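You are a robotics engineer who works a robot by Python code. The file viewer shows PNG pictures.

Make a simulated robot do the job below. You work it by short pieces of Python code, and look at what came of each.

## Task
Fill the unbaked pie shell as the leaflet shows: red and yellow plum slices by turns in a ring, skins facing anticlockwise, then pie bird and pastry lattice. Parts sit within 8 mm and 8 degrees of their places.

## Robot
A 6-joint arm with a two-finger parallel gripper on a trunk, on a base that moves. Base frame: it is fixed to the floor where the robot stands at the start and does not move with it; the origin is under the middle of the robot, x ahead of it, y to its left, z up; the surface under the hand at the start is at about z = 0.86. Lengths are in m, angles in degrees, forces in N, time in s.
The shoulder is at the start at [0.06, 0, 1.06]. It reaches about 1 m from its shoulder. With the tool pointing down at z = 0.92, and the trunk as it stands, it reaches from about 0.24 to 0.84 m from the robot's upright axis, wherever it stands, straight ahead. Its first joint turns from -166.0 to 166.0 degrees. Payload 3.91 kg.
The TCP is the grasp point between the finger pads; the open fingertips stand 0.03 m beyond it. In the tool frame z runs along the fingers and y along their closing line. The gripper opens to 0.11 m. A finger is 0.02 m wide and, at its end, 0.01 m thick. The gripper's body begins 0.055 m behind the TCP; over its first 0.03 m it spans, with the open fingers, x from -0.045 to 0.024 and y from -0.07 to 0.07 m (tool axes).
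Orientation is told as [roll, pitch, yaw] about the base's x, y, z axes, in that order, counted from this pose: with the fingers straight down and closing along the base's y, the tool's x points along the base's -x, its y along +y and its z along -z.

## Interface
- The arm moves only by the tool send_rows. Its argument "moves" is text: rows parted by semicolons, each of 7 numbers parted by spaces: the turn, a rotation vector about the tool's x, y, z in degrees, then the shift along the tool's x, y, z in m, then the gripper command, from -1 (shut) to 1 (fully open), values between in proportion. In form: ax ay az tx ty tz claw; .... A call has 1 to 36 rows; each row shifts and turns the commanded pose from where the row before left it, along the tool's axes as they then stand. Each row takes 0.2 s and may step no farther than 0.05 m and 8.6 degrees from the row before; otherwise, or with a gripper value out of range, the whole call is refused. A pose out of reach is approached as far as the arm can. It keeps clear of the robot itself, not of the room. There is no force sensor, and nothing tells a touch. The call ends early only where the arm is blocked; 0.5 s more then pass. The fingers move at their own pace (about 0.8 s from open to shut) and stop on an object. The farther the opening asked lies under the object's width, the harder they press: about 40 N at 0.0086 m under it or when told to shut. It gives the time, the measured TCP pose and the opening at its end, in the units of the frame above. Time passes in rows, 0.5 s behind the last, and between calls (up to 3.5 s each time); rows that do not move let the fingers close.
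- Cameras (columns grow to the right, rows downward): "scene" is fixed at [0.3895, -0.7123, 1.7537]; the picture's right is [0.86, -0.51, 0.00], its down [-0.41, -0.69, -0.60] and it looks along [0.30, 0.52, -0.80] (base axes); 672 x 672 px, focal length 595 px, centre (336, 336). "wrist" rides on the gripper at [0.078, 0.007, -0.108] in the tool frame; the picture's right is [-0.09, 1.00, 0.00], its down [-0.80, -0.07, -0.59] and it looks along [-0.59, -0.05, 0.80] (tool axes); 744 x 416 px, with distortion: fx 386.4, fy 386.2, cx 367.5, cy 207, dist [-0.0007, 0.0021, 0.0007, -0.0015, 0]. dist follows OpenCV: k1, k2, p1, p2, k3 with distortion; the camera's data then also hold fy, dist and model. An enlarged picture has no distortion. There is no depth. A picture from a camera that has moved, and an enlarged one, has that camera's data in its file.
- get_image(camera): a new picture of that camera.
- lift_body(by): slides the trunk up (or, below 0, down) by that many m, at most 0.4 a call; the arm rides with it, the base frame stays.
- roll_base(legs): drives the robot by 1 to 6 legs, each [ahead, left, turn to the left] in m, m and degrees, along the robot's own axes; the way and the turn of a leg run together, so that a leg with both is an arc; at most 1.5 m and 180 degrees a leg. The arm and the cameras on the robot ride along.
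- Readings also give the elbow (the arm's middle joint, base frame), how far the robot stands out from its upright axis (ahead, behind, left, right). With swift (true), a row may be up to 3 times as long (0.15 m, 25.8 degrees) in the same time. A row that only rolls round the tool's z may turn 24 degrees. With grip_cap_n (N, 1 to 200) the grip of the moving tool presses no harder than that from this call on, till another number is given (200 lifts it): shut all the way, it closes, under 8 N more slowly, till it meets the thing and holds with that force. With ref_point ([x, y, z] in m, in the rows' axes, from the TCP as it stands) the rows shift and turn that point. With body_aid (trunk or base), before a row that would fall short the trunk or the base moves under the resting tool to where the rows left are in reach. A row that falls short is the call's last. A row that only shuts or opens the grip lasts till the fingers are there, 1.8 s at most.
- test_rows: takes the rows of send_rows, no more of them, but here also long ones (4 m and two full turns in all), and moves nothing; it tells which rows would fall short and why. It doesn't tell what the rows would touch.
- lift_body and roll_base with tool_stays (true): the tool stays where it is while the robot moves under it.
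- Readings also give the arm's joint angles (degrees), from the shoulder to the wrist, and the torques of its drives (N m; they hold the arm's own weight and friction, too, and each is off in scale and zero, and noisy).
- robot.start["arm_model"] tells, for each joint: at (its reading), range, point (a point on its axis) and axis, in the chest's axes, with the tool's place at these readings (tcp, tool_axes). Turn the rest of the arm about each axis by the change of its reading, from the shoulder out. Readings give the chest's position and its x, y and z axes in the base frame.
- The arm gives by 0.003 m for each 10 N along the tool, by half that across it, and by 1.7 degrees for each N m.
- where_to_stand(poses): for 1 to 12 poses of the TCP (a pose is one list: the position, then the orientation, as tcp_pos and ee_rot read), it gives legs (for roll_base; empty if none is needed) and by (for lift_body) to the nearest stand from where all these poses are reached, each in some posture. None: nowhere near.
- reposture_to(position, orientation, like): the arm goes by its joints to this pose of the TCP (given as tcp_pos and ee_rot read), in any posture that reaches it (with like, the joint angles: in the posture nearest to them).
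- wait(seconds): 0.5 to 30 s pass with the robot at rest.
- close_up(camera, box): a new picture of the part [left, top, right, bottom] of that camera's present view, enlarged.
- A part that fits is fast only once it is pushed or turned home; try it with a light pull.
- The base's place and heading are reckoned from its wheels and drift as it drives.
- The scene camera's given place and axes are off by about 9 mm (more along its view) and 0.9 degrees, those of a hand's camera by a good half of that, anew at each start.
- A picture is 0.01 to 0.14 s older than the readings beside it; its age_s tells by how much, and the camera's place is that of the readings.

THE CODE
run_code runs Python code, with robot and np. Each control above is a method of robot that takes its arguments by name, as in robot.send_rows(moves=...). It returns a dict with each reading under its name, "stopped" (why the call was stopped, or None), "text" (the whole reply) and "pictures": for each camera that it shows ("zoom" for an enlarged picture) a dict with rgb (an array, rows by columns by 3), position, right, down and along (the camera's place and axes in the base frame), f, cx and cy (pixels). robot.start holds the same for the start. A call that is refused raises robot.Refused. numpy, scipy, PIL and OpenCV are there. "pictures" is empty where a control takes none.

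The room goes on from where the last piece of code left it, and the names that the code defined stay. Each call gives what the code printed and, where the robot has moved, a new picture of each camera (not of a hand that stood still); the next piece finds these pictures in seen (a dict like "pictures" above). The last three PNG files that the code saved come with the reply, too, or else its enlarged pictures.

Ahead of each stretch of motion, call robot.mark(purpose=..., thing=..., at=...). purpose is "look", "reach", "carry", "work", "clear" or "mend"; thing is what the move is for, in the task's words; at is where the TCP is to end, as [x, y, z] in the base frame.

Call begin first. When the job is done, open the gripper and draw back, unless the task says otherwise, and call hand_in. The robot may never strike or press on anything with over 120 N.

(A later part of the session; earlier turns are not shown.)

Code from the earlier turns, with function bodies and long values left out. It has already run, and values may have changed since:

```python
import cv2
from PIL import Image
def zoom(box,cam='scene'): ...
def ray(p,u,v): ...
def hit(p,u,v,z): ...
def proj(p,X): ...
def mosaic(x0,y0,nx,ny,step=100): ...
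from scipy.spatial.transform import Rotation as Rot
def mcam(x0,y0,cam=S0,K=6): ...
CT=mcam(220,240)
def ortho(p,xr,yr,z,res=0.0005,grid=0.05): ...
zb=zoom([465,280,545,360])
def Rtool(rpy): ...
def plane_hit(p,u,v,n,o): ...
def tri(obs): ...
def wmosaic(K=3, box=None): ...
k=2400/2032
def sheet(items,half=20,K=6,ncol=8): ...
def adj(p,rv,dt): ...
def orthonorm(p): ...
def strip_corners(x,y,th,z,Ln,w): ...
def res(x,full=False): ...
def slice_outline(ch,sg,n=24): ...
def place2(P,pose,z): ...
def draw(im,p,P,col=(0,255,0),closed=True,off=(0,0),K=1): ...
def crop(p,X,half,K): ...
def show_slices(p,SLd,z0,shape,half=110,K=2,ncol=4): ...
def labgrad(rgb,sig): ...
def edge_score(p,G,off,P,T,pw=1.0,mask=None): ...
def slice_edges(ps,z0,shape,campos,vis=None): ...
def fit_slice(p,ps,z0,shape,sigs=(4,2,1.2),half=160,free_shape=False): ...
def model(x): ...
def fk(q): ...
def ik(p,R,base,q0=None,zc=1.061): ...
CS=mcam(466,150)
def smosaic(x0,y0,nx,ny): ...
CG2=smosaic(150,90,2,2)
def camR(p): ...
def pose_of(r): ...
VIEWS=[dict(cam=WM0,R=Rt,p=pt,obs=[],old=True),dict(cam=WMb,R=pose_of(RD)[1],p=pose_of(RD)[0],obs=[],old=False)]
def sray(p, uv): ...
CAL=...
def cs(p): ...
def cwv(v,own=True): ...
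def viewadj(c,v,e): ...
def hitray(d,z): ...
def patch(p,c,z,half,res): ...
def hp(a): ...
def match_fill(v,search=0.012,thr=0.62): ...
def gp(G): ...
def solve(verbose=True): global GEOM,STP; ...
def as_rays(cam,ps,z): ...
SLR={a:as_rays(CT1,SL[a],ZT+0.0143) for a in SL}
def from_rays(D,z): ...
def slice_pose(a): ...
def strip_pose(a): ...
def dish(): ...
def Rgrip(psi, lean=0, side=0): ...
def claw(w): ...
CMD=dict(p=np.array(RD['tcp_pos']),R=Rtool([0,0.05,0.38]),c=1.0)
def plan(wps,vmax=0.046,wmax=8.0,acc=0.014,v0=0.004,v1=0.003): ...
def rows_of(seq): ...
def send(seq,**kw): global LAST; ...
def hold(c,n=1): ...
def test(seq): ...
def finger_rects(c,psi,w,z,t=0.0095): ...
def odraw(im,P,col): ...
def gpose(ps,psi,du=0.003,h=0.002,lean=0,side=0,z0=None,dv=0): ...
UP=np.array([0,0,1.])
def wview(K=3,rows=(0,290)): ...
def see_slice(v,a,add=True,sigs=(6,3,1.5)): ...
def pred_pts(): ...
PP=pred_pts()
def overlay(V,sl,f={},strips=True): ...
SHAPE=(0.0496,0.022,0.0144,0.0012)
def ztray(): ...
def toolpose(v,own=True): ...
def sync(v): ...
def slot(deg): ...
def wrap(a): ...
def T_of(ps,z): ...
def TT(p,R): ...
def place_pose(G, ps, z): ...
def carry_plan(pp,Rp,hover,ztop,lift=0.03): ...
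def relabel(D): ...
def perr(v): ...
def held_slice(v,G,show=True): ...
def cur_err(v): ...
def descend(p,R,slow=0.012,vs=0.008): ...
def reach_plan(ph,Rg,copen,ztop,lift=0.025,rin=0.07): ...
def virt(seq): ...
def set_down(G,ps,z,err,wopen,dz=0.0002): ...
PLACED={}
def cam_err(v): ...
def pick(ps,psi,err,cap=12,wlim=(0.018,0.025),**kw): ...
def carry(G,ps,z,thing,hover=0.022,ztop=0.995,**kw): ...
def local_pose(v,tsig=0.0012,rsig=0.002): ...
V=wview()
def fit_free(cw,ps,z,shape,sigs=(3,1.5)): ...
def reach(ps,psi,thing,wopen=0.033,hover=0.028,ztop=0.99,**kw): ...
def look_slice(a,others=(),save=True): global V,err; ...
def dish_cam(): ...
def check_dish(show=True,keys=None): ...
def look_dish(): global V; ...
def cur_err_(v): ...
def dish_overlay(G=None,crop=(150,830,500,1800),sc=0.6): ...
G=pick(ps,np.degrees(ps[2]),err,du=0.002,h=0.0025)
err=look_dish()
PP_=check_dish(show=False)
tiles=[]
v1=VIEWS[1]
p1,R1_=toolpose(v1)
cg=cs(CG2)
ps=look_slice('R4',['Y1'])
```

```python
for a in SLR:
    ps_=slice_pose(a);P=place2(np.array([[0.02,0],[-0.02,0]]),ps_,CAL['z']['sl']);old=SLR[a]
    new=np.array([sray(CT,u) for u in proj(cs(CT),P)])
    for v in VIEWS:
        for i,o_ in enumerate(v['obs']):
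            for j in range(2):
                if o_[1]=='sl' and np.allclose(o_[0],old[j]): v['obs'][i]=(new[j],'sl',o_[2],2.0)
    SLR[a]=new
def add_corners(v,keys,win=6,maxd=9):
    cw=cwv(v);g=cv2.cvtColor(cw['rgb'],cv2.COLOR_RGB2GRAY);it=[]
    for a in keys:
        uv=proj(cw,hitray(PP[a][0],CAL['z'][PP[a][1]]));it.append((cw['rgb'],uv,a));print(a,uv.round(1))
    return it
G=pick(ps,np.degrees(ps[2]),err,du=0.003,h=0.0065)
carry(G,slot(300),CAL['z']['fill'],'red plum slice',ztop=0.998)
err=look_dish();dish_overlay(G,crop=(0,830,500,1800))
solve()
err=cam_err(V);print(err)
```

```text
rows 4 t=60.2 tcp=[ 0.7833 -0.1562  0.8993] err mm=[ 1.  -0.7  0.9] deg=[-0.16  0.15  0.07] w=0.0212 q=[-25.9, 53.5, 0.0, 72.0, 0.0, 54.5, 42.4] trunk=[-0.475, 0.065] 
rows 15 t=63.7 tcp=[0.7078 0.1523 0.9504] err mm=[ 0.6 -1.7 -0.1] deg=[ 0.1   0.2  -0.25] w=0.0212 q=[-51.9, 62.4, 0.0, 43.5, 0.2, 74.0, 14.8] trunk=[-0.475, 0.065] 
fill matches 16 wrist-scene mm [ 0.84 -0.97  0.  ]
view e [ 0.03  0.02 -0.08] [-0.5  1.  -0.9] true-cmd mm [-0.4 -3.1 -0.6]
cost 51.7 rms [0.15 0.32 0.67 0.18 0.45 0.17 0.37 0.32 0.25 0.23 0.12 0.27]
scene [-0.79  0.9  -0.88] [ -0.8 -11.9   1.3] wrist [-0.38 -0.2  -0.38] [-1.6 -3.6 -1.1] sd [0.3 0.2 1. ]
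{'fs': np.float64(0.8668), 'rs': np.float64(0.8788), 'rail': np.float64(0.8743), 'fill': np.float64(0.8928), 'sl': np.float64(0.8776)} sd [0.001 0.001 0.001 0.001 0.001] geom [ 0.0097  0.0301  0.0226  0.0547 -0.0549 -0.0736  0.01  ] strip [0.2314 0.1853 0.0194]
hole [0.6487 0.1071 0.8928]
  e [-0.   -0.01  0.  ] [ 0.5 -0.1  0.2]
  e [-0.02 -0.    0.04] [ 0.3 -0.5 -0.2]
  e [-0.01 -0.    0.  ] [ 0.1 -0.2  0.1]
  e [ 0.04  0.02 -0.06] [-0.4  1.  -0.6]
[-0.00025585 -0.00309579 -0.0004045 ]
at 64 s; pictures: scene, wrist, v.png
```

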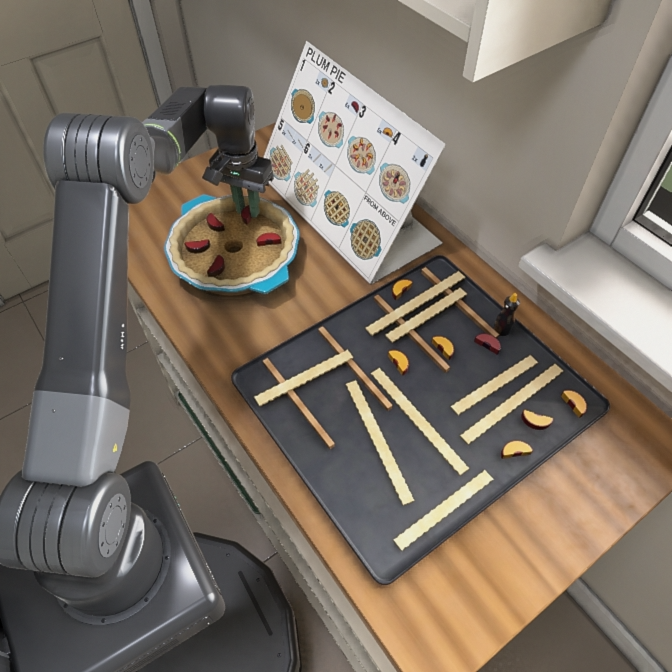

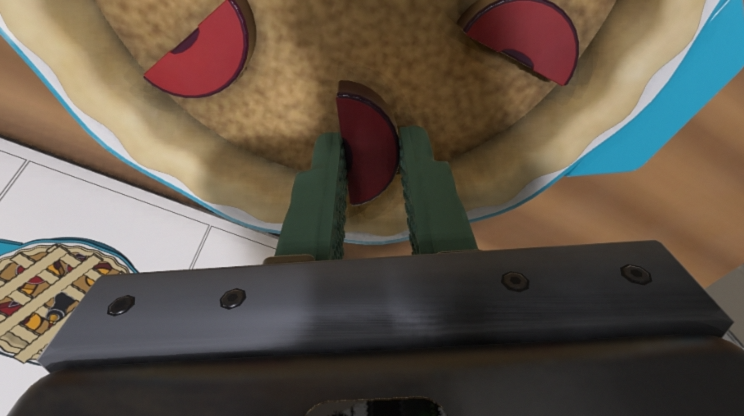

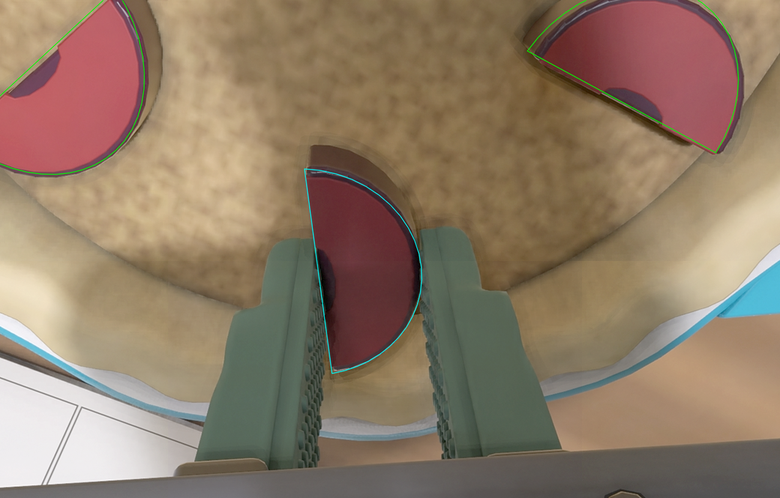

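```python
ZB=cs(zb);zt=ztray()
top=np.array([420.,124.])
prof=np.array([(0,0.0150),(0.003,0.0165),(0.02,0.0168),(0.04,0.016),(0.05,0.0135),(0.06,0.0102),(0.067,0.0105),(0.075,0.0125),(0.081,0.0066),(0.094,0.003)])
def bird_img(cam,c,z0,prof,im=None):
    im=(255*(cam['rgb']/255.)**0.55).astype(np.uint8) if im is None else im;t=np.linspace(0,2*np.pi,60)
    for h,r_ in prof: draw(im,cam,np.c_[c[0]+r_*np.cos(t),c[1]+r_*np.sin(t),np.full(60,z0+h)],(0,255,0))
    return im
for H in (0.092,0.095,0.098): print(H,hit(ZB,*top,zt+H).round(4))
BIRD=hit(ZB,*top,zt+0.095);prof[-1,0]=0.095
im=bird_img(ZB,BIRD,zt,prof)
Image.fromarray(np.hstack([im[80:520,200:520],(255*(ZB['rgb']/255.)**0.55).astype(np.uint8)[80:520,200:520]])).resize((1280,880),Image.BICUBIC).save('v.png')
zr=CAL['z']['rail']
RN=hit(ZB,253,487,zr);RF=hit(ZB,284,460,zr);print('rail end',RN,RF)
ps=slice_pose('R6');Rs_=Rot.from_euler('z',-ps[2])
for q in (RN,RF,BIRD): print(Rs_.apply(q-[ps[0],ps[1],zt]).round(4))
```

```text
0.092 [ 0.9957 -0.3178  0.9552]
0.095 [ 0.9934 -0.3194  0.9582]
0.098 [ 0.9912 -0.3209  0.9612]
rail end [ 0.95819914 -0.33533187  0.87427935] [ 0.9686292  -0.33329685  0.87427935]
[0.0048 0.0118 0.0111]
[0.0068 0.0222 0.0111]
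[0.0029 0.0504 0.095 ]
at 64 s; pictures: v.png
```

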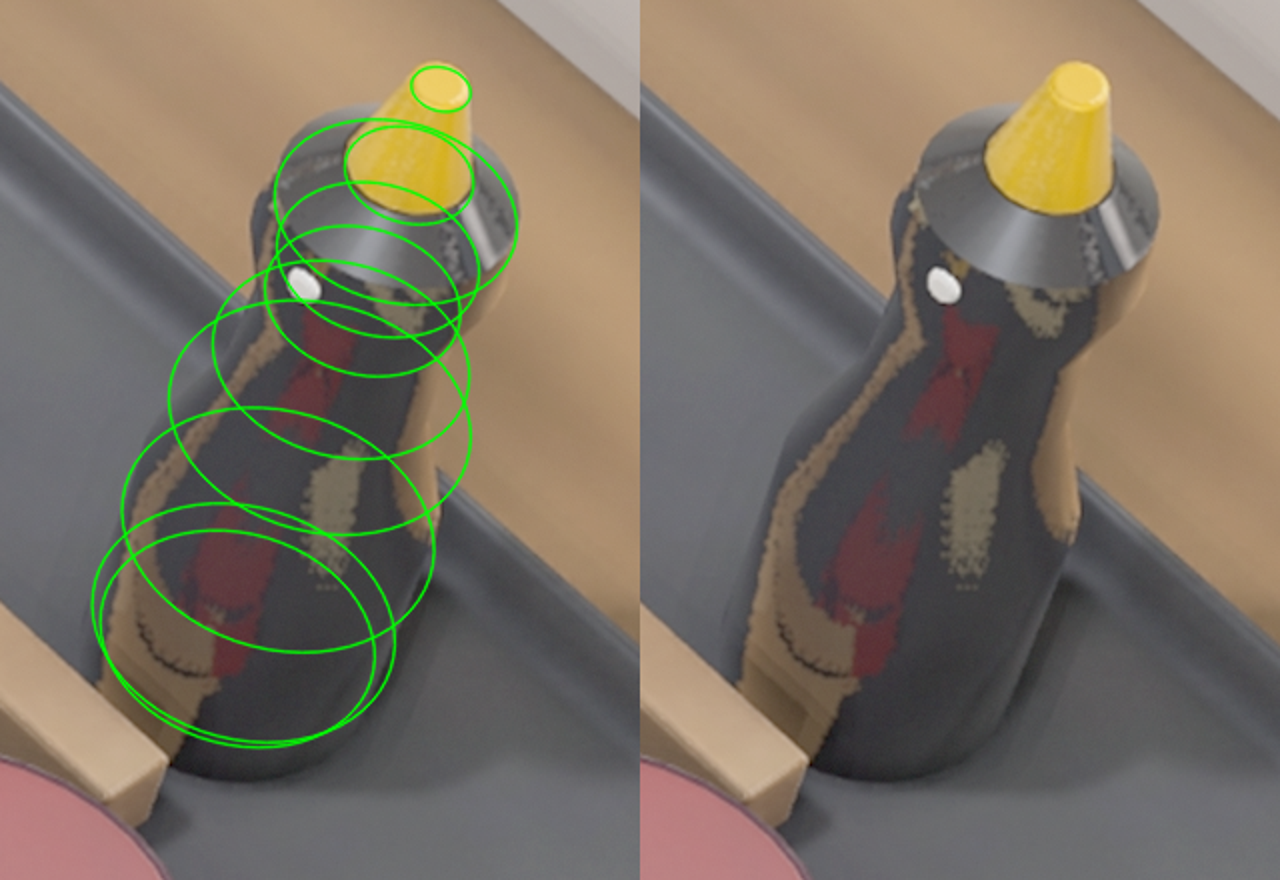

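```python
BIRD=hit(ZB,*top,zt+0.099)
set_down(G,slot(300),CAL['z']['fill'],0.5*(err+np.array([0.6,-1.7,-0.1])*1e-3),0.029);PLACED['R4']=300
AL=38.;al=np.radians(AL);tv=np.array([np.cos(al),-np.sin(al)]);nv=np.array([np.sin(al),np.cos(al)])
con=np.array([0,-0.014])+0.025*nv
u_=con[0]+(-0.008-(-0.011-con[1])*tv[1])/tv[0];wg=(con-[u_,-0.011])@nv
gc=con+0.002*tv-(wg/2+0.001)*nv;print(wg,gc)
ps=slice_pose('R6');E0=np.array([-0.5,-1.3,1.0])*1e-3
reach(ps,np.degrees(ps[2])-AL+180,'red plum slice',wopen=0.037,du=gc[0],dv=gc[1],h=0.003,hover=0.03,ztop=1.0)
ps=look_slice('R6',save=False)
cw=cwv(V);im=overlay(V,['R6'],{'R6':slice_pose('R6')})
prof=np.array([(0,0.0165),(0.032,0.017),(0.06,0.0095),(0.07,0.013),(0.08,0.0125),(0.086,0.0065),(0.099,0.003)])
im=bird_img(cw,BIRD,ztray(),prof,(255*(im/255.)**0.7).astype(np.uint8))
pg,Rg=gpose(slice_pose('R6'),np.degrees(ps[2])-AL+180,du=gc[0],dv=gc[1],h=0.003)
for F in finger_rects(pg,np.degrees(ps[2])-AL,0.037,CAL['z']['rail']): draw(im,cw,F,(255,255,0))
Image.fromarray(im).resize((1488,580),Image.LANCZOS).save('v.png')
```

```text
rows 5 t=65.2 tcp=[0.7094 0.1531 0.9295] err mm=[ 2.6 -2.  -0.3] deg=[-0.04  0.22 -0.21] w=0.0289 q=[-51.9, 64.0, 0.0, 43.6, 0.2, 72.4, 14.8] trunk=[-0.475, 0.065] 
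0.02744323036683601 [ 0.00790403 -0.00713185]
rows 19 t=70.0 tcp=[ 0.9429 -0.3469  0.9276] err mm=[ 0.7 -3.1  2.4] deg=[-0.19  0.06 -0.35] w=0.0371 q=[-5.8, 66.0, 0.0, 39.8, -0.2, 74.1, -67.1] trunk=[-0.475, 0.065] 
R6 wrist-scene mm [1.09 1.23] deg -0.32 score 228
view e [-0.01  0.01  0.03] [-1.  -1.1 -0.2] true-cmd mm [-0.5 -3.5  1.9]
at 70 s; pictures: scene, wrist, v.png
```

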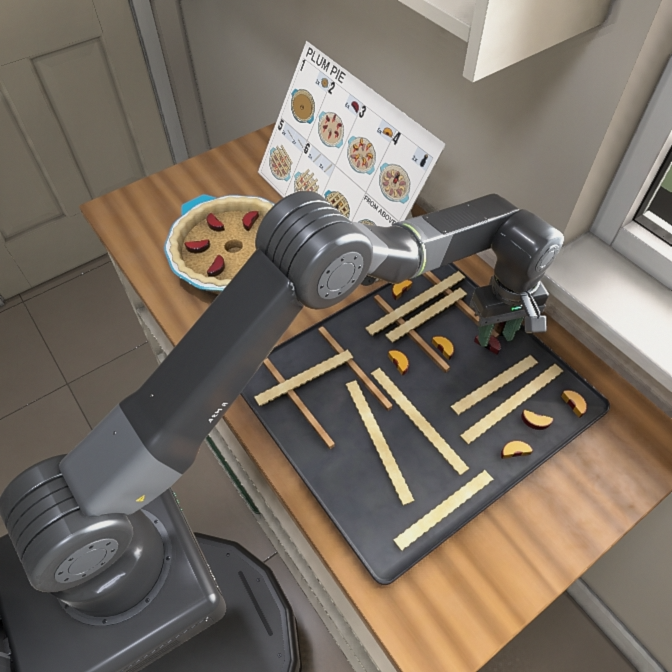

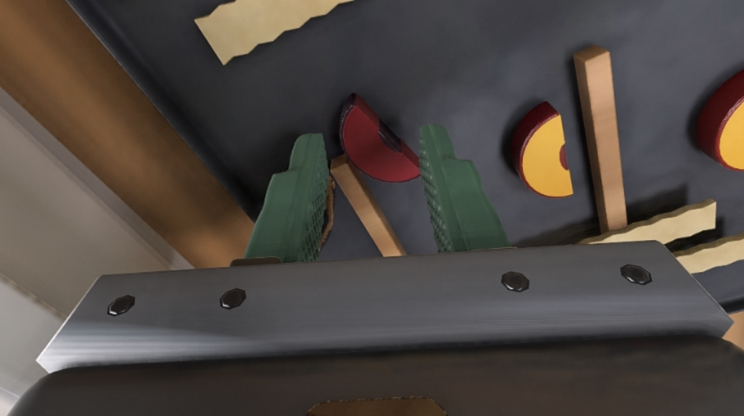

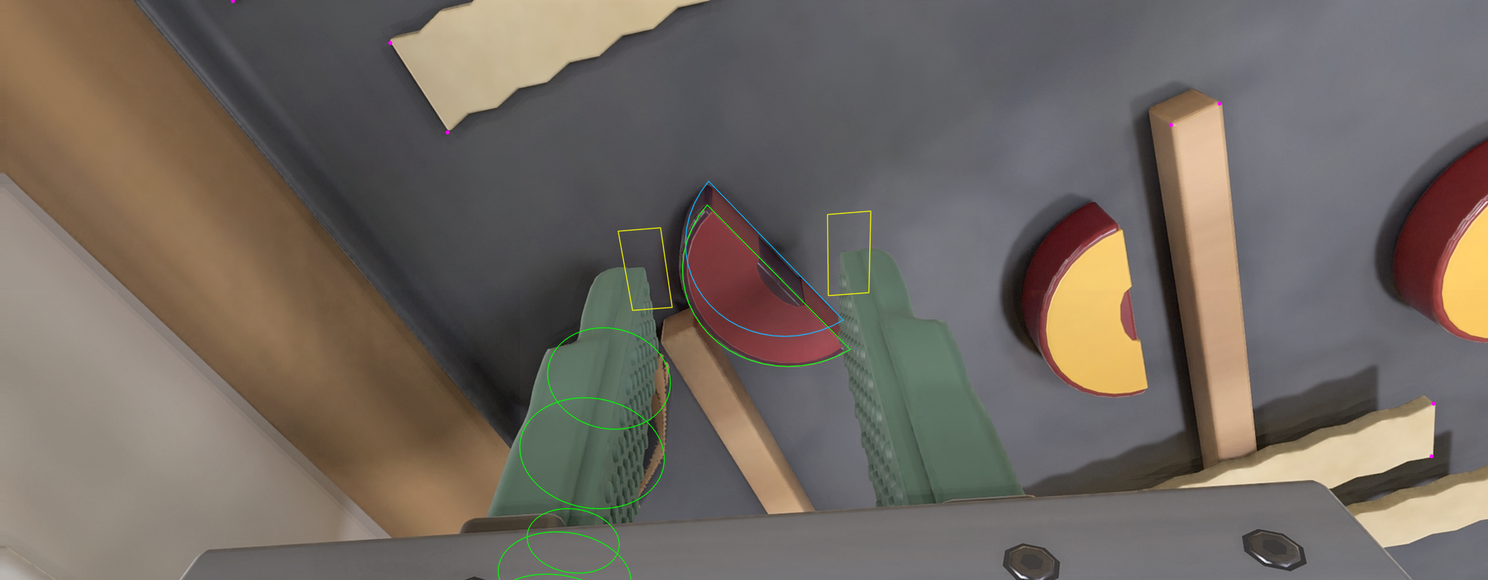

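```python
z=zoom([0,180,300,348],'wrist')
vv=dict(V);vv['cam']=z;cz=cwv(vv)
e1=hit(cs(CT),1220*k,3*k,0.86);e2=hit(cs(CT),2030*k,680*k,0.86);dd=e2-e1;nw=np.array([-dd[1],dd[0],0]);nw/=np.linalg.norm(nw);tw=np.array([-nw[1],nw[0],0])
print('wall normal',np.degrees(np.arctan2(nw[1],nw[0])),e1@nw)
csl=cs(CS);im=z['rgb'].copy()
pb=plane_hit(csl,472,558,nw,e1);print('sill top at wall',pb,pb@nw)
ptop=hit(csl,700,925,pb[2]);print('front top',ptop,ptop@nw);plow=plane_hit(csl,700,1018,nw,ptop);print('front low',plow)
for P,col in ((ptop,(0,255,0)),(plow,(255,0,0)),(e1,(0,255,255))):
    Q=np.array([P+tw*s_ for s_ in np.linspace(-0.3,0.3,61)]);Q=Q[(Q-cz['position'])@cz['along']>0.02];draw(im,cz,Q,col,closed=False)
Image.fromarray(np.vstack([im,z['rgb']])).save('v.png')
```

```text
wall normal 4.790923529836439 1.057426997922272
sill top at wall [ 1.08438877 -0.27745493  1.00083861] 1.0574269979222721
front top [ 1.0409058  -0.412569    1.00083861] 1.0028112236864724
front low [ 1.04190991 -0.42454939  0.97212657]
at 70 s; pictures: v.png
```

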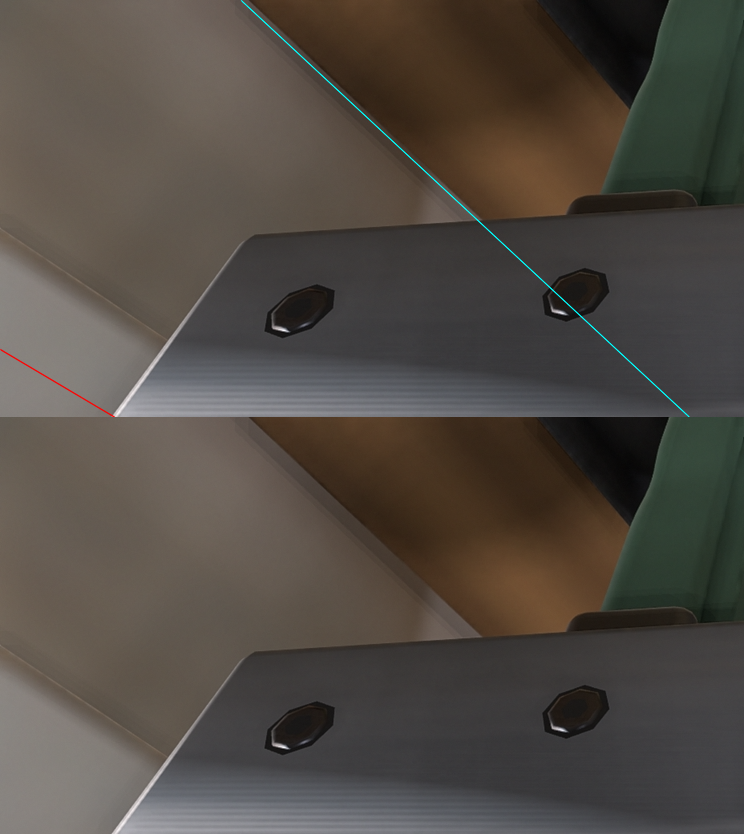

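```python
def tri_line(obs):
    A=[];b=[]
    for cam,u,v in obs:
        d=ray(cam,u,v);d2=np.array([d@nw,d[2]]);m=np.array([-d2[1],d2[0]]);m/=np.linalg.norm(m)
        A.append(m);b.append(m@[cam['position']@nw,cam['position'][2]])
    return np.linalg.lstsq(np.array(A),np.array(b),rcond=None)[0]
SILL=tri_line([(csl,700,1018),(cz,0,228),(cz,165,340)]);print('sill lower front edge n,z',SILL)
print('top',plane_hit(csl,700,925,nw,nw*SILL[0])[2])
ps=slice_pose('R6');err=cam_err(V)
G=pick(ps,np.degrees(ps[2])-AL+180,err,wlim=(0.018,0.031),du=gc[0],dv=gc[1],h=0.003)
print(LAST['gripper_width'])
zz_=zoom([250,40,500,240],'wrist')
```

```text
sill lower front edge n,z [1.02162218 0.95034071]
top 0.9798526454439632
rows 4 t=72.9 tcp=[ 0.9412 -0.3434  0.8956] err mm=[-1.  -1.8  1.3] deg=[-0.18 -0.26 -0.25] w=0.0204 q=[-6.0, 68.0, 0.0, 41.2, -0.2, 70.5, -66.9] trunk=[-0.475, 0.065] 
0.0204
at 73 s; pictures: scene, wrist, 211_zoom.png
```

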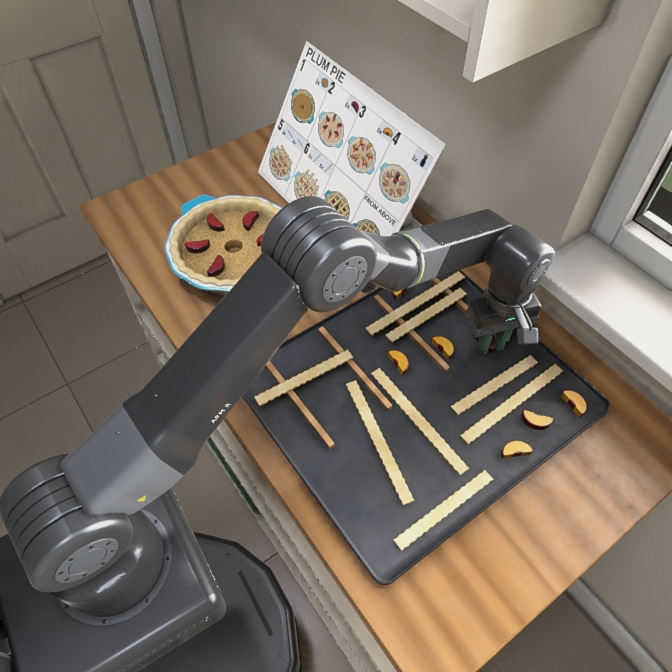

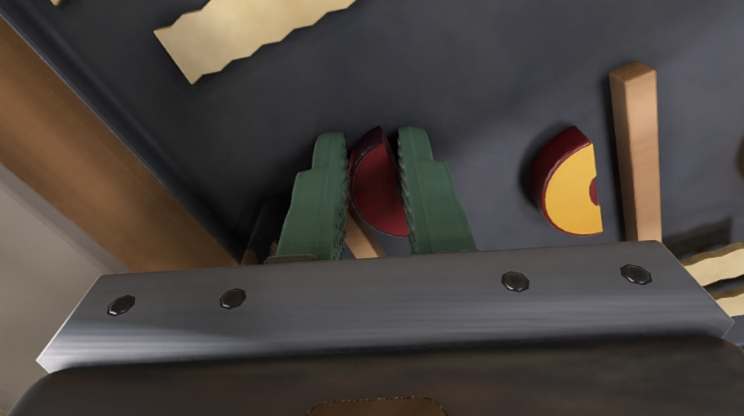

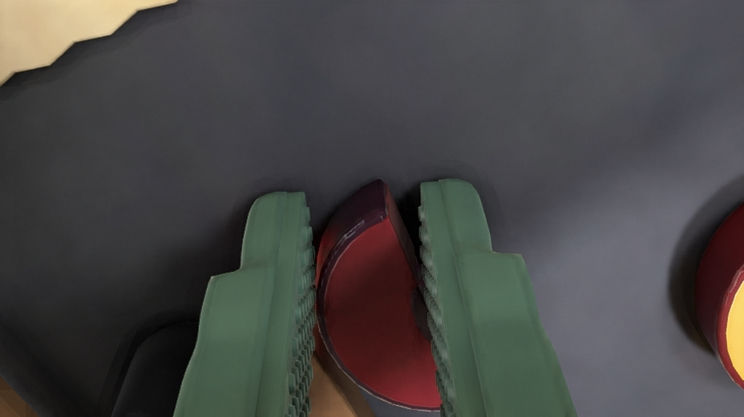

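```python
V=wview();cw=cwv(V)
best=None
for da in (-15,-22,-30):
    for du in (-0.005,0,0.005):
        p0=slice_pose('R6');c=place2(np.array([[0,-0.014]]),p0,0)[0];th=p0[2]+np.radians(da)
        q=place2(np.array([[du,0.014-0.004]]),[c[0],c[1],th],0)[0]
        psx,_,sc=fit_slice(cw,np.array([q[0],q[1],th]),ztray(),SHAPE,sigs=(6,3,1.5),half=330)
        if best is None or sc>best[1]: best=(psx,sc)
psx=best[0];G=np.linalg.inv(T_of(psx,ztray()))@TT(*toolpose(V))
print(best,np.degrees(psx[2]),G[:3,3].round(4),np.degrees(np.arctan2(G[1,0],G[0,0])))
im=(255*(cw['rgb']/255.)**0.55).astype(np.uint8);o=slice_outline(*SHAPE[:2]);draw(im,cw,place2(o,psx,CAL['z']['sl']));draw(im,cw,place2(o,psx,ztray()),(0,160,255))
Image.fromarray(im[300:780,900:1400]).save('v.png')
```

```text
(array([ 0.94447268, -0.33131396, -1.80177533]), np.float64(195.30828760589478)) -103.23412220420575 [ 0.0134 -0.0007  0.0323] -3.4203223707546924
at 73 s; pictures: v.png
```

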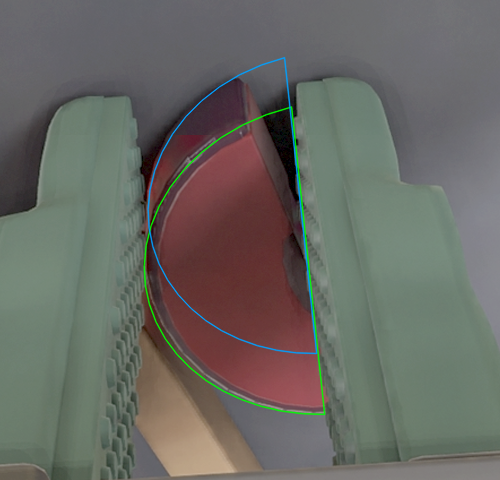

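```python
cc=place2(np.array([[0,-0.014]]),psx,0)[0]
a_=hit(cw,900+246,300+122,CAL['z']['sl']);b_=hit(cw,900+290,300+228,CAL['z']['sl'])
th=np.arctan2((a_-b_)[1],(a_-b_)[0]);th2=np.arctan2(a_[1]-cc[1],a_[0]-cc[0])-np.arcsin(0.003/0.025)
print(np.degrees([th,th2]),np.linalg.norm((a_-cc)[:2]))
th=(th+th2)/2;q=place2(np.array([[0,0.014]]),[cc[0],cc[1],th],0)[0];ps6=np.array([q[0],q[1],th])
G=np.linalg.inv(T_of(ps6,ztray()))@TT(*toolpose(V));print(ps6,G[:3,3].round(4),np.degrees(np.arctan2(G[1,0],G[0,0])))
pp,Rp=place_pose(G,slot(180),CAL['z']['fill']);c,phi=dish()
for w_ in (0.0204,0.027):
    print([np.hypot(*(F[:,:2]-c[:2]).T).round(4) for F in finger_rects(pp,np.degrees(np.arctan2(Rp[1,0],Rp[0,0])),w_,0,t=0.0105)])
im=(255*(cw['rgb']/255.)**0.55).astype(np.uint8);draw(im,cw,place2(o,ps6,CAL['z']['sl']));draw(im,cw,place2(o,ps6,ztray()),(0,160,255))
Image.fromarray(im[300:780,900:1400]).save('v.png')
```

```text
[-89.71218379 -89.96184375] 0.02505924078961348
[ 0.94484442 -0.32806911 -1.56795168] [ 0.0161 -0.0041  0.0323] -16.817430800232305
[array([0.081 , 0.0997, 0.1036, 0.0857]), array([0.0754, 0.0952, 0.0945, 0.0745])]
[array([0.0824, 0.1008, 0.105 , 0.0874]), array([0.0749, 0.0948, 0.0945, 0.0745])]
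at 73 s; pictures: v.png
```

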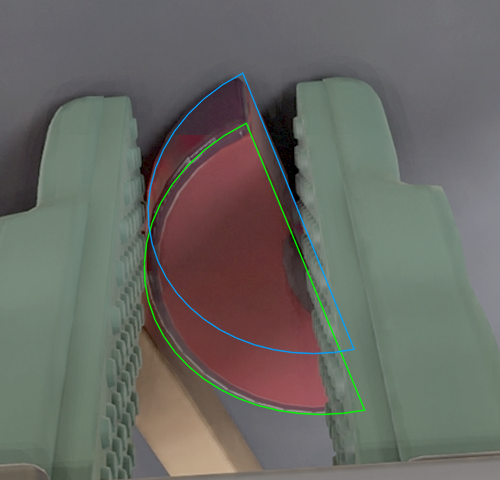

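```python
err=cam_err(V)
sh=np.array([-0.024,-0.012,0])
ps6b=ps6+[sh[0],sh[1],0]
pg,Rg=gpose(ps6b,np.degrees(ps6b[2])+180,du=0.003,h=0.003)
robot.mark(purpose='mend',thing='red plum slice',at=pg.tolist())
p0=CMD['p'].copy()
seq=plan([dict(p=p0+UP*0.003+sh*0.15,r=0.003),dict(p=p0+UP*0.003+sh*0.85,r=0.003),dict(p=p0+sh)],vmax=0.012)
seq+=[(p0+sh,CMD['R'].copy(),-1.),(p0+sh,CMD['R'].copy(),claw(0.032))]
with virt(seq): seq+=plan([dict(p=pg-err,R=Rg)],vmax=0.008,wmax=6)
r=send(seq)
V=wview();cw=cwv(V)
psx,_,sc=fit_slice(cw,ps6b,ztray(),SHAPE,sigs=(6,3,1.5),half=330);print((psx-ps6b).round(4),sc)
im=(255*(cw['rgb']/255.)**0.55).astype(np.uint8);draw(im,cw,place2(o,psx,CAL['z']['sl']));draw(im,cw,place2(o,psx,ztray()),(0,160,255))
Image.fromarray(im[250:730,870:1370]).save('v.png')
```

```text
rows 9 t=75.3 tcp=[ 0.9222 -0.3415  0.896 ] err mm=[-0.1 -1.   1. ] deg=[-0.1   0.1   0.04] w=0.0316 q=[-6.4, 65.5, 0.0, 46.5, -0.2, 68.0, -83.4] trunk=[-0.475, 0.065] 
[ 0.0006 -0.0002  0.0195] 205.91119080823955
at 75 s; pictures: scene, wrist, v.png
```

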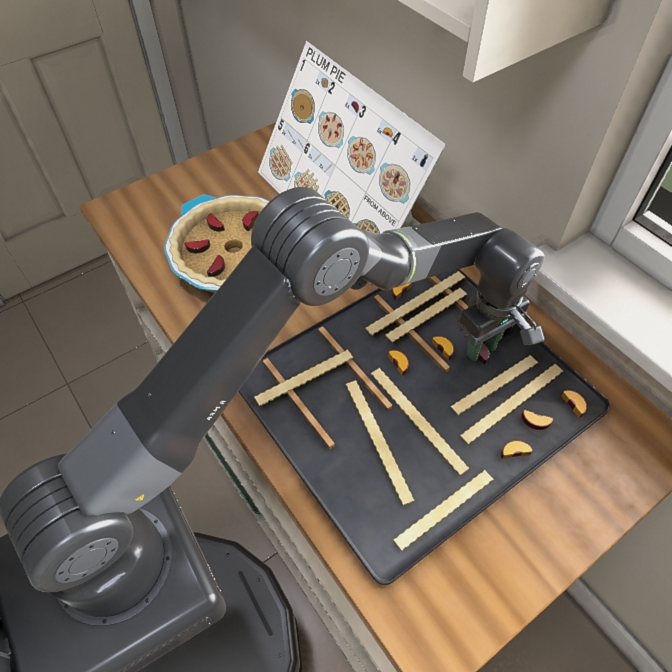

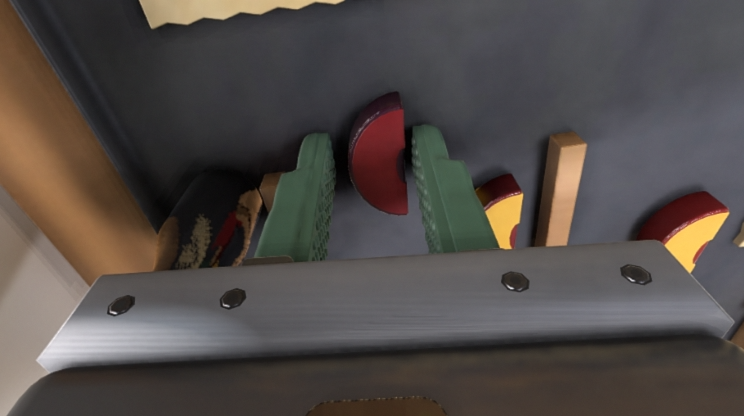

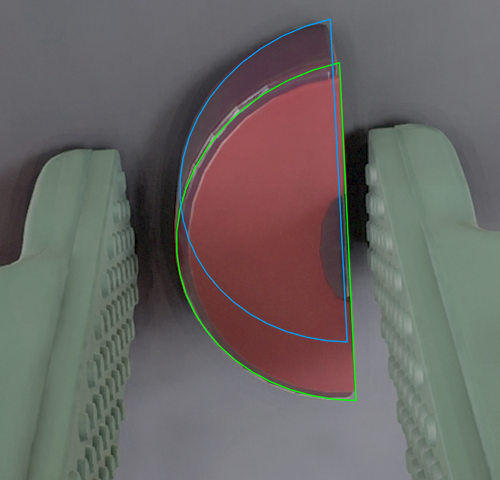

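```python
G=np.linalg.inv(T_of(psx,ztray()))@TT(*toolpose(V));print(G[:3,3])
G[1,3]=0;G[:3,:3]=Rgrip(180)
r=send(hold(-1.),grip_cap_n=12);assert 0.019<r['gripper_width']<0.024
carry(G,slot(180),CAL['z']['fill'],'red plum slice',ztop=0.998)
err=look_dish();dish_overlay(G,crop=(100,830,400,1900))
```

```text
[0.00168889 0.00168705 0.0330341 ]
rows 1 t=76.4 tcp=[ 0.9226 -0.3422  0.8963] err mm=[ 0.3 -1.7  1.3] deg=[0.1  0.1  0.14] w=0.0215 q=[-6.3, 65.5, 0.0, 46.5, 0.1, 68.0, -83.7] trunk=[-0.475, 0.065] 
rows 18 t=80.5 tcp=[0.6604 0.0363 0.9472] err mm=[ 1.1 -0.1  0.4] deg=[-0.14  0.28 -0.01] w=0.0215 q=[-48.6, 48.9, 0.0, 71.8, 0.2, 59.5, -48.8] trunk=[-0.475, 0.065] 
fill matches 3 wrist-scene mm [-1.04 -0.19  0.  ]
view e [ 0.01  0.02 -0.04] [ 0.9 -0.3  0.8] true-cmd mm [ 0.4 -1.6 -0.2]
at 80 s; pictures: scene, wrist, v.png
```

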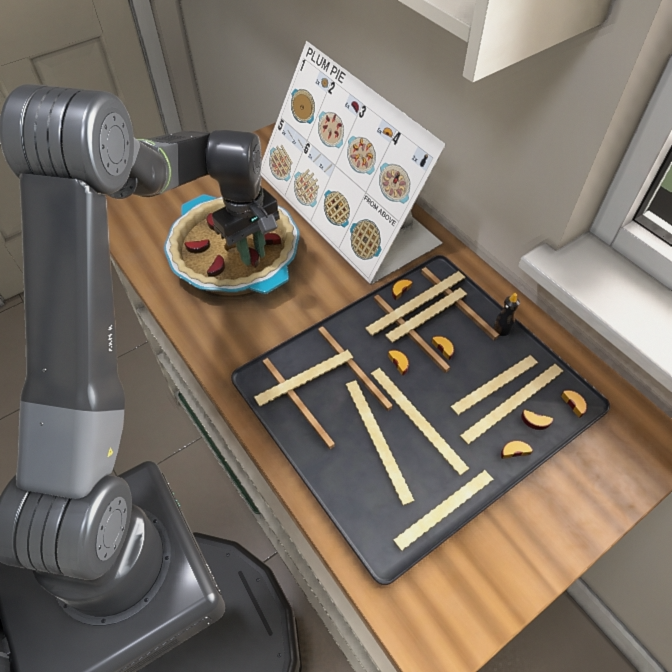

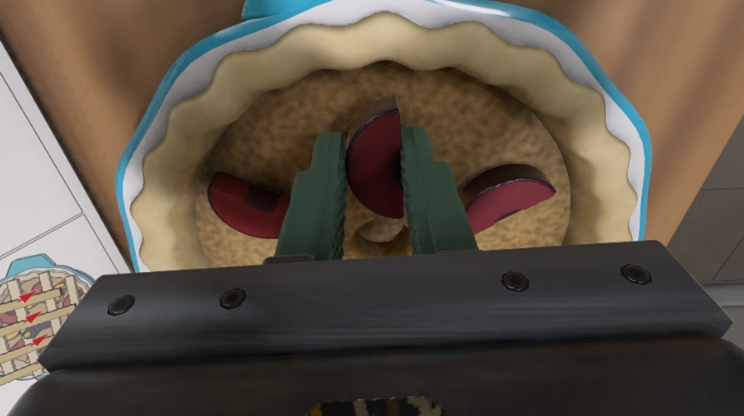

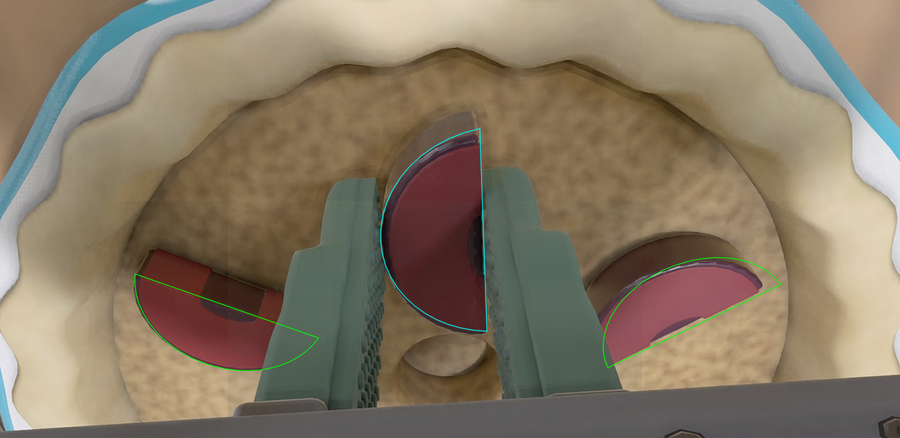

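```python
ACT=dict(PP_)
G[0,3]+=0.0006
set_down(G,slot(180),CAL['z']['fill'],0.6*err+0.4*np.array([1.1,-0.1,0.4])*1e-3,0.029);PLACED['R6']=180
E0=np.array([0,-1.5,1.0])*1e-3
ps=slice_pose('Y3');reach(ps,np.degrees(ps[2])+180,'yellow plum slice',du=0.005,h=0.0025)
ps=look_slice('Y3',['Y2'])
```

```text
rows 5 t=81.8 tcp=[0.66   0.0361 0.9274] err mm=[1.8 0.6 1.4] deg=[ 0.09  0.11 -0.01] w=0.0291 q=[-48.6, 50.5, 0.0, 72.7, 0.3, 56.5, -48.8] trunk=[-0.475, 0.065] 
rows 14 t=85.1 tcp=[ 0.7836 -0.2883  0.9241] err mm=[-1.2 -0.5  1.4] deg=[-0.1  -0.1   0.14] w=0.033 q=[-13.4, 48.4, 0.0, 77.5, -0.1, 53.9, -73.9] trunk=[-0.475, 0.065] 
Y3 wrist-scene mm [-0.18 -0.24] deg -0.05 score 380
view e [ 0. -0.  0.] [0.2 0.2 0.1] true-cmd mm [-0.6 -1.   1.2]
at 85 s; pictures: scene, wrist, v.png
```

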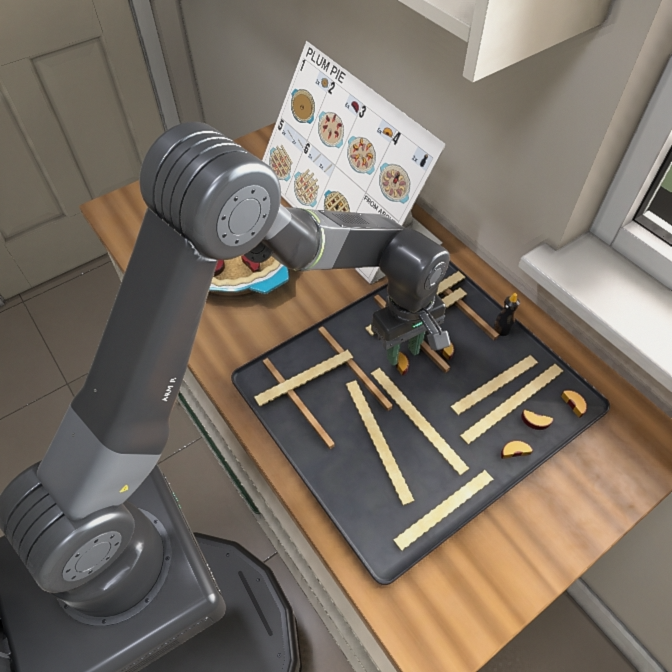

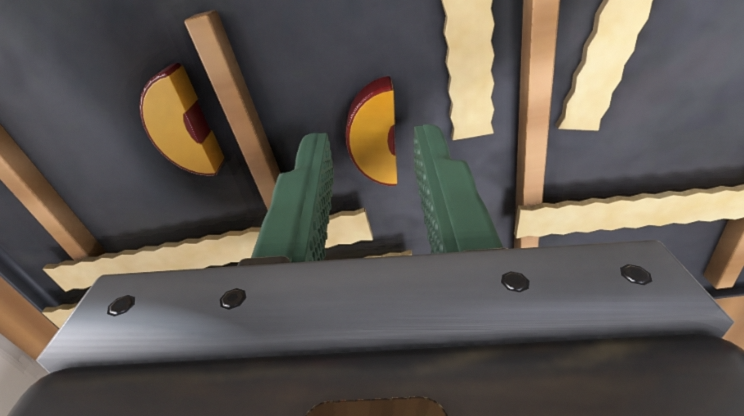

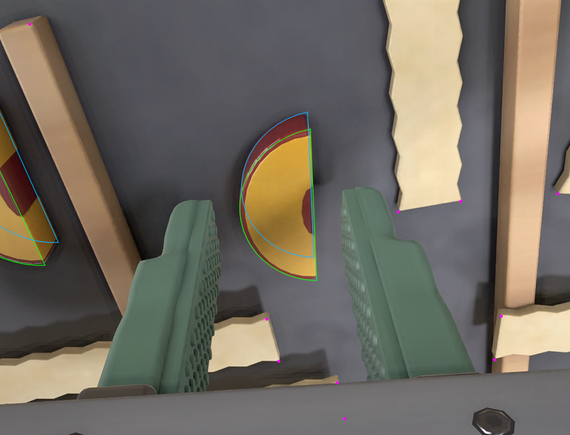

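```python
from scipy.spatial import cKDTree
def dense(P,n=25): 
    Q=np.vstack([P,P[:1]]);return np.vstack([np.linspace(Q[i],Q[i+1],n,endpoint=False) for i in range(len(P))])
OUT=np.vstack([slice_outline(*SHAPE[:2],n=80),np.c_[np.linspace(-0.0248,0.0248,70),np.full(70,-0.011)]])
def clear(ps,du,deg,w=0.0265,t=0.0105):
    F=finger_rects(place2(np.array([[du,0]]),ps,0)[0],np.degrees(ps[2]),w,0,t)
    out=[]
    for sgn,Fi in ((1,F[0]),(-1,F[1])):
        nb=[a for a,d in PLACED.items() if d==(deg+30*sgn)%360][0]
        q=ACT.get(nb,slot(PLACED[nb]));out.append(cKDTree(place2(OUT,q,0)).query(dense(Fi))[0].min())
    return np.array(out)
def yslot(deg,du,dr=0.0005):
    t=slot(deg);best=None
    for dv in np.arange(-0.002,0.0021,0.00025):
        q=place2(np.array([[dr,dv]]),t,0)[0];ps=np.array([q[0],q[1],t[2]]);c=clear(ps,du,deg)
        if best is None or c.min()>best[0]: best=(c.min(),ps,dv,c)
    print('slot',deg,'dv mm',round(best[2]*1e3,2),'finger clearance mm',(best[3]*1e3).round(1));return best[1]
G=pick(ps,np.degrees(ps[2])+180,err,du=0.005,h=0.0025)
carry(G,yslot(90,0.005),CAL['z']['fill'],'yellow plum slice',ztop=0.995)
err=look_dish();dish_overlay(G,crop=(100,830,400,1900))
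m=check_dish()
```

```text
rows 4 t=87.4 tcp=[ 0.784  -0.2892  0.8976] err mm=[-1.4 -0.9  3. ] deg=[-0.1   0.    0.19] w=0.0211 q=[-13.4, 51.2, 0.0, 77.9, -0.2, 51.0, -73.9] trunk=[-0.475, 0.065] 
slot 90 dv mm -0.5 finger clearance mm [2.8 2.7]
rows 18 t=91.9 tcp=[0.5724 0.0971 0.9467] err mm=[-0.5 -1.4  0.4] deg=[-0.21  0.07 -0.01] w=0.0211 q=[-59.4, 47.7, 0.0, 74.4, 0.0, 58.1, 52.2] trunk=[-0.475, 0.065] 
fill matches 4 wrist-scene mm [-0.07 -0.28  0.  ]
view e [ 0. -0.  0.] [0.1 0.2 0. ] true-cmd mm [-0.9 -1.1  0.9]
  R2 0 radial,tang mm [ 2.  -0.8] deg -0.1 score 207
  R3 120 radial,tang mm [-4.2  0.5] deg 0.6 score 291
  R1 60 radial,tang mm [-1.5  3. ] deg 14.9 score 122
  R5 240 radial,tang mm [-0.6  1. ] deg -0.5 score 393
  R4 300 radial,tang mm [ 1.  -0.4] deg -0.4 score 380
  R6 180 radial,tang mm [-2.2  0.1] deg 0.2 score 348
at 92 s; pictures: scene, wrist, v.png, d.png
```

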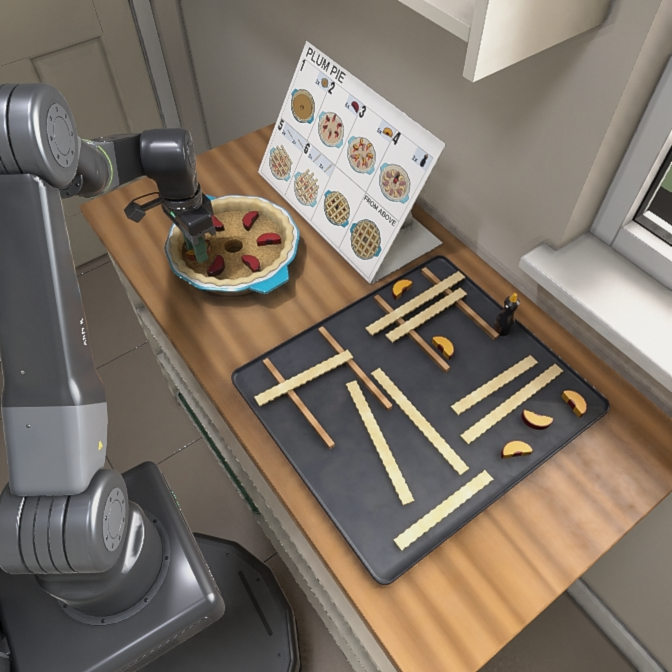

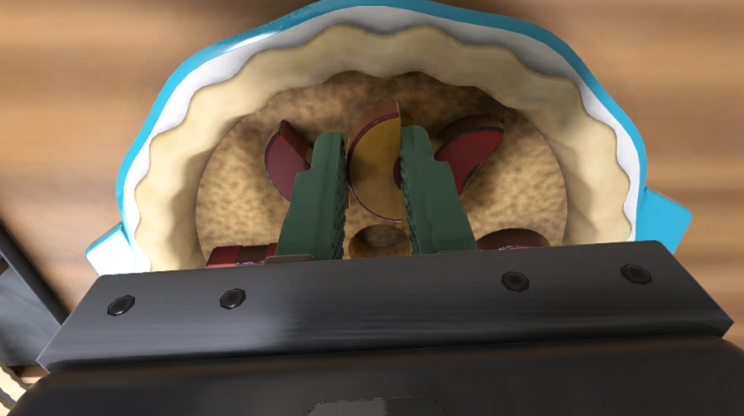

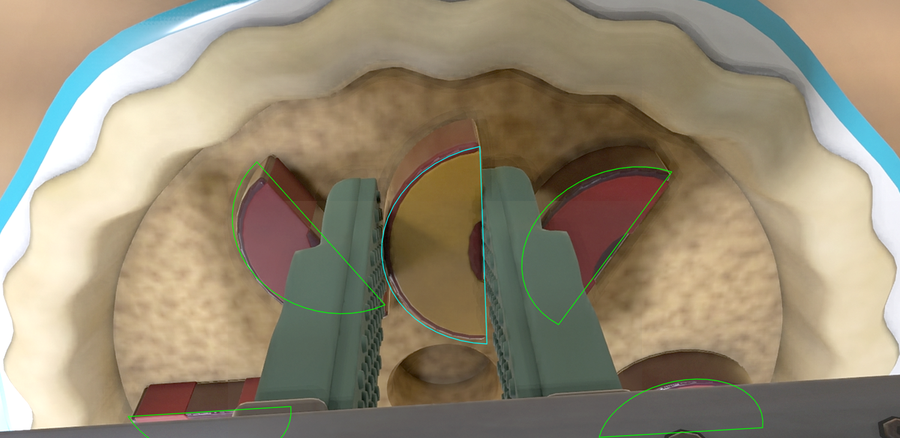

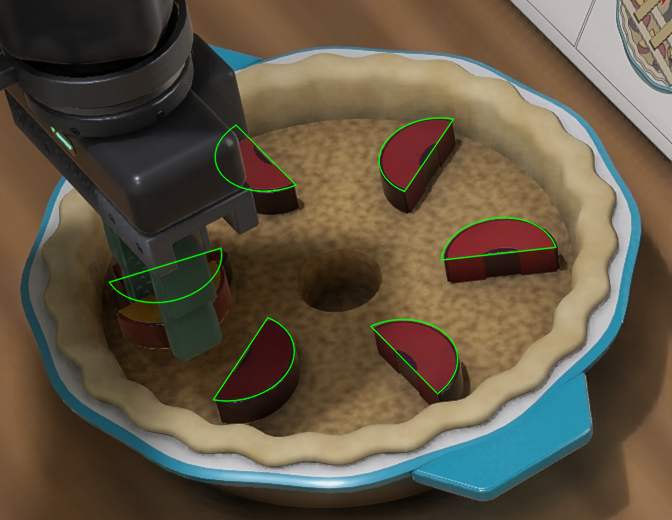

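```python
for a in ('R5','R4','R6','R3'): ACT[a]=m[a]
def reach_plan(ph,Rg,copen,ztop,lift=0.025,rin=0.07):
    p0=CMD['p'];a=np.r_[p0[:2],max(ztop,p0[2]+lift+0.012)];b=np.r_[ph[:2],max(ztop-0.02,ph[2]+0.03)]
    seq=plan([dict(p=p0+UP*lift,R=CMD['R'],v=0.022),dict(p=a,r=a[2]-p0[2]-lift,r2=0.08),dict(p=b,R=Rg,r=rin,r2=b[2]-ph[2],kt=0.6),dict(p=ph)])
    i0=[i for i,s_ in enumerate(seq) if np.linalg.norm((s_[0]-p0)[:2])>0.05][0]
    return [(p,R,CMD['c'] if i<i0 else copen) for i,(p,R,c) in enumerate(seq)]
set_down(G,yslot(90,0.005),CAL['z']['fill'],err,0.026);PLACED['Y3']=90
ps=slice_pose('Y2');reach(ps,np.degrees(ps[2]),'yellow plum slice',wopen=0.030,du=0.005,h=0.0025)
ps=look_slice('Y2')
cw=cwv(V);im=overlay(V,['Y2'],{'Y2':slice_pose('Y2')});im=(255*(im/255.)**0.75).astype(np.uint8)
pg,Rg=gpose(slice_pose('Y2'),np.degrees(ps[2]),du=0.005)
for F in finger_rects(pg,np.degrees(ps[2]),0.030,CAL['z']['rail'],0.0105): draw(im,cw,F,(255,255,0))
Image.fromarray(im[100:700,750:1500]).resize((500,400),Image.LANCZOS).save('v.png')
```

```text
slot 90 dv mm -0.5 finger clearance mm [2.7 2.7]
rows 5 t=93.4 tcp=[0.5733 0.0972 0.9248] err mm=[-0.4 -0.8  0.1] deg=[-0.32  0.16 -0.01] w=0.0261 q=[-59.3, 49.7, 0.0, 74.8, 0.0, 55.7, 52.1] trunk=[-0.475, 0.065] 
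rows 20 t=97.9 tcp=[ 0.872  -0.3064  0.9242] err mm=[-0.1 -2.9  1.5] deg=[ 0.09  0.2  -0.3 ] w=0.0302 q=[-10.0, 57.4, 0.0, 58.6, 0.0, 64.1, 97.7] trunk=[-0.475, 0.065] 
Y2 wrist-scene mm [-0.38  1.24] deg 0.03 score 407
view e [-0.01 -0.   -0.  ] [ 0.4 -1.1  0.2] true-cmd mm [-0.8 -2.   1.3]
at 98 s; pictures: scene, wrist, v.png
```

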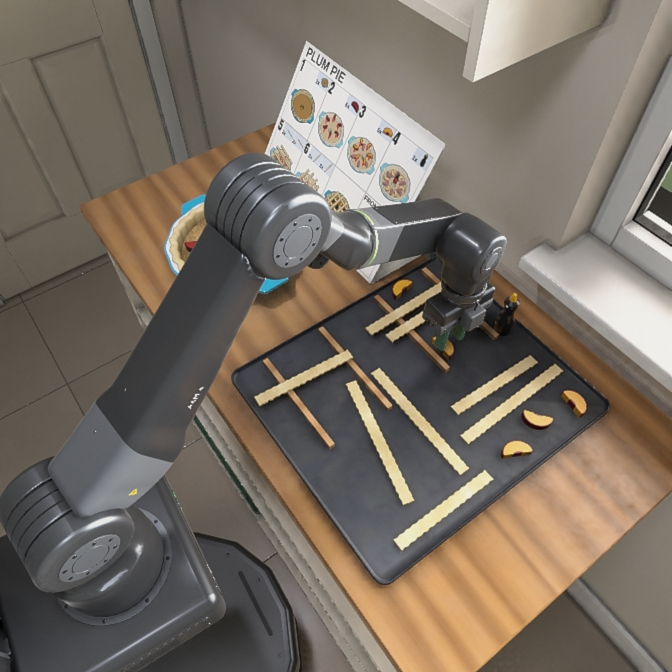

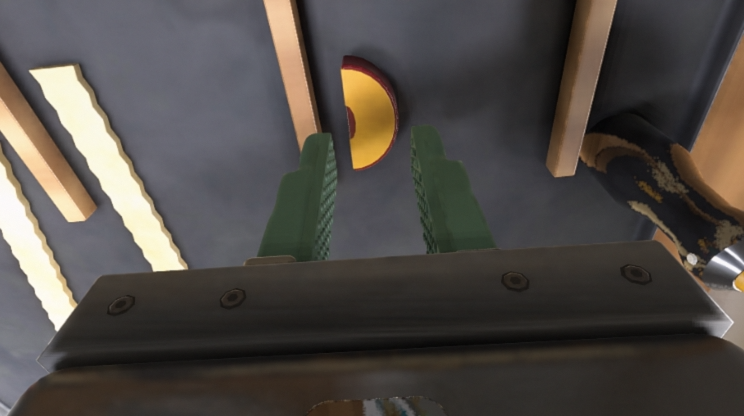

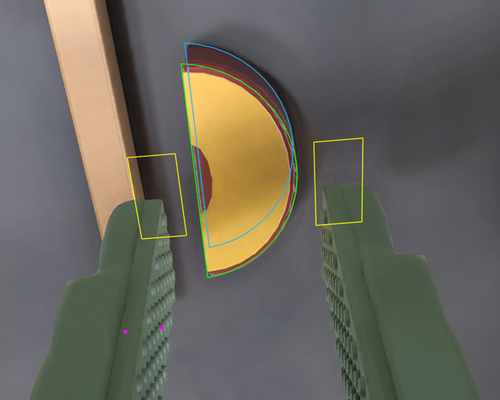

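```python
VB=V
G=pick(ps,np.degrees(ps[2]),err,du=0.005,dv=0.002,h=0.0025);G[1,3]=0
carry(G,yslot(210,0.005),CAL['z']['fill'],'yellow plum slice',ztop=0.995)
err=look_dish();dish_overlay(G,crop=(0,730,400,1900),sc=0.5)
m=check_dish(show=False)
```

```text
rows 4 t=100.0 tcp=[ 0.8742 -0.3075  0.895 ] err mm=[-0.6 -4.7  0.5] deg=[-0.11  0.19 -0.23] w=0.0213 q=[-10.0, 60.1, 0.0, 58.6, -0.3, 61.3, 97.8] trunk=[-0.475, 0.065] 
slot 210 dv mm 0.75 finger clearance mm [2.1 2.2]
rows 16 t=103.7 tcp=[0.6969 0.0471 0.9479] err mm=[ 0.5 -1.7  1.6] deg=[ 0.06 -0.08 -0.11] w=0.0213 q=[-46.6, 52.7, 0.0, 64.0, 0.0, 63.1, 99.3] trunk=[-0.475, 0.065] 
fill matches 7 wrist-scene mm [-0.79  1.5   0.  ]
view e [-0.01 -0.    0.02] [ 0.6 -1.5  0.7] true-cmd mm [ 1.5 -1.1  0.9]
  R2 0 radial,tang mm [ 2.2 -0.8] deg 0.1 score 388
  R3 120 radial,tang mm [-4.3  0.5] deg 0.6 score 344
  R1 60 radial,tang mm [-0.4 -1.9] deg 0.2 score 423
  R5 240 radial,tang mm [-4.6 -4.7] deg -2.4 score 90
  R4 300 radial,tang mm [-0.5 -1.1] deg 5.5 score 78
  R6 180 radial,tang mm [-1.9  0.2] deg 1.1 score 224
  Y3 90 radial,tang mm [-0.2 -1.4] deg 0.4 score 525
at 104 s; pictures: scene, wrist, v.png
```

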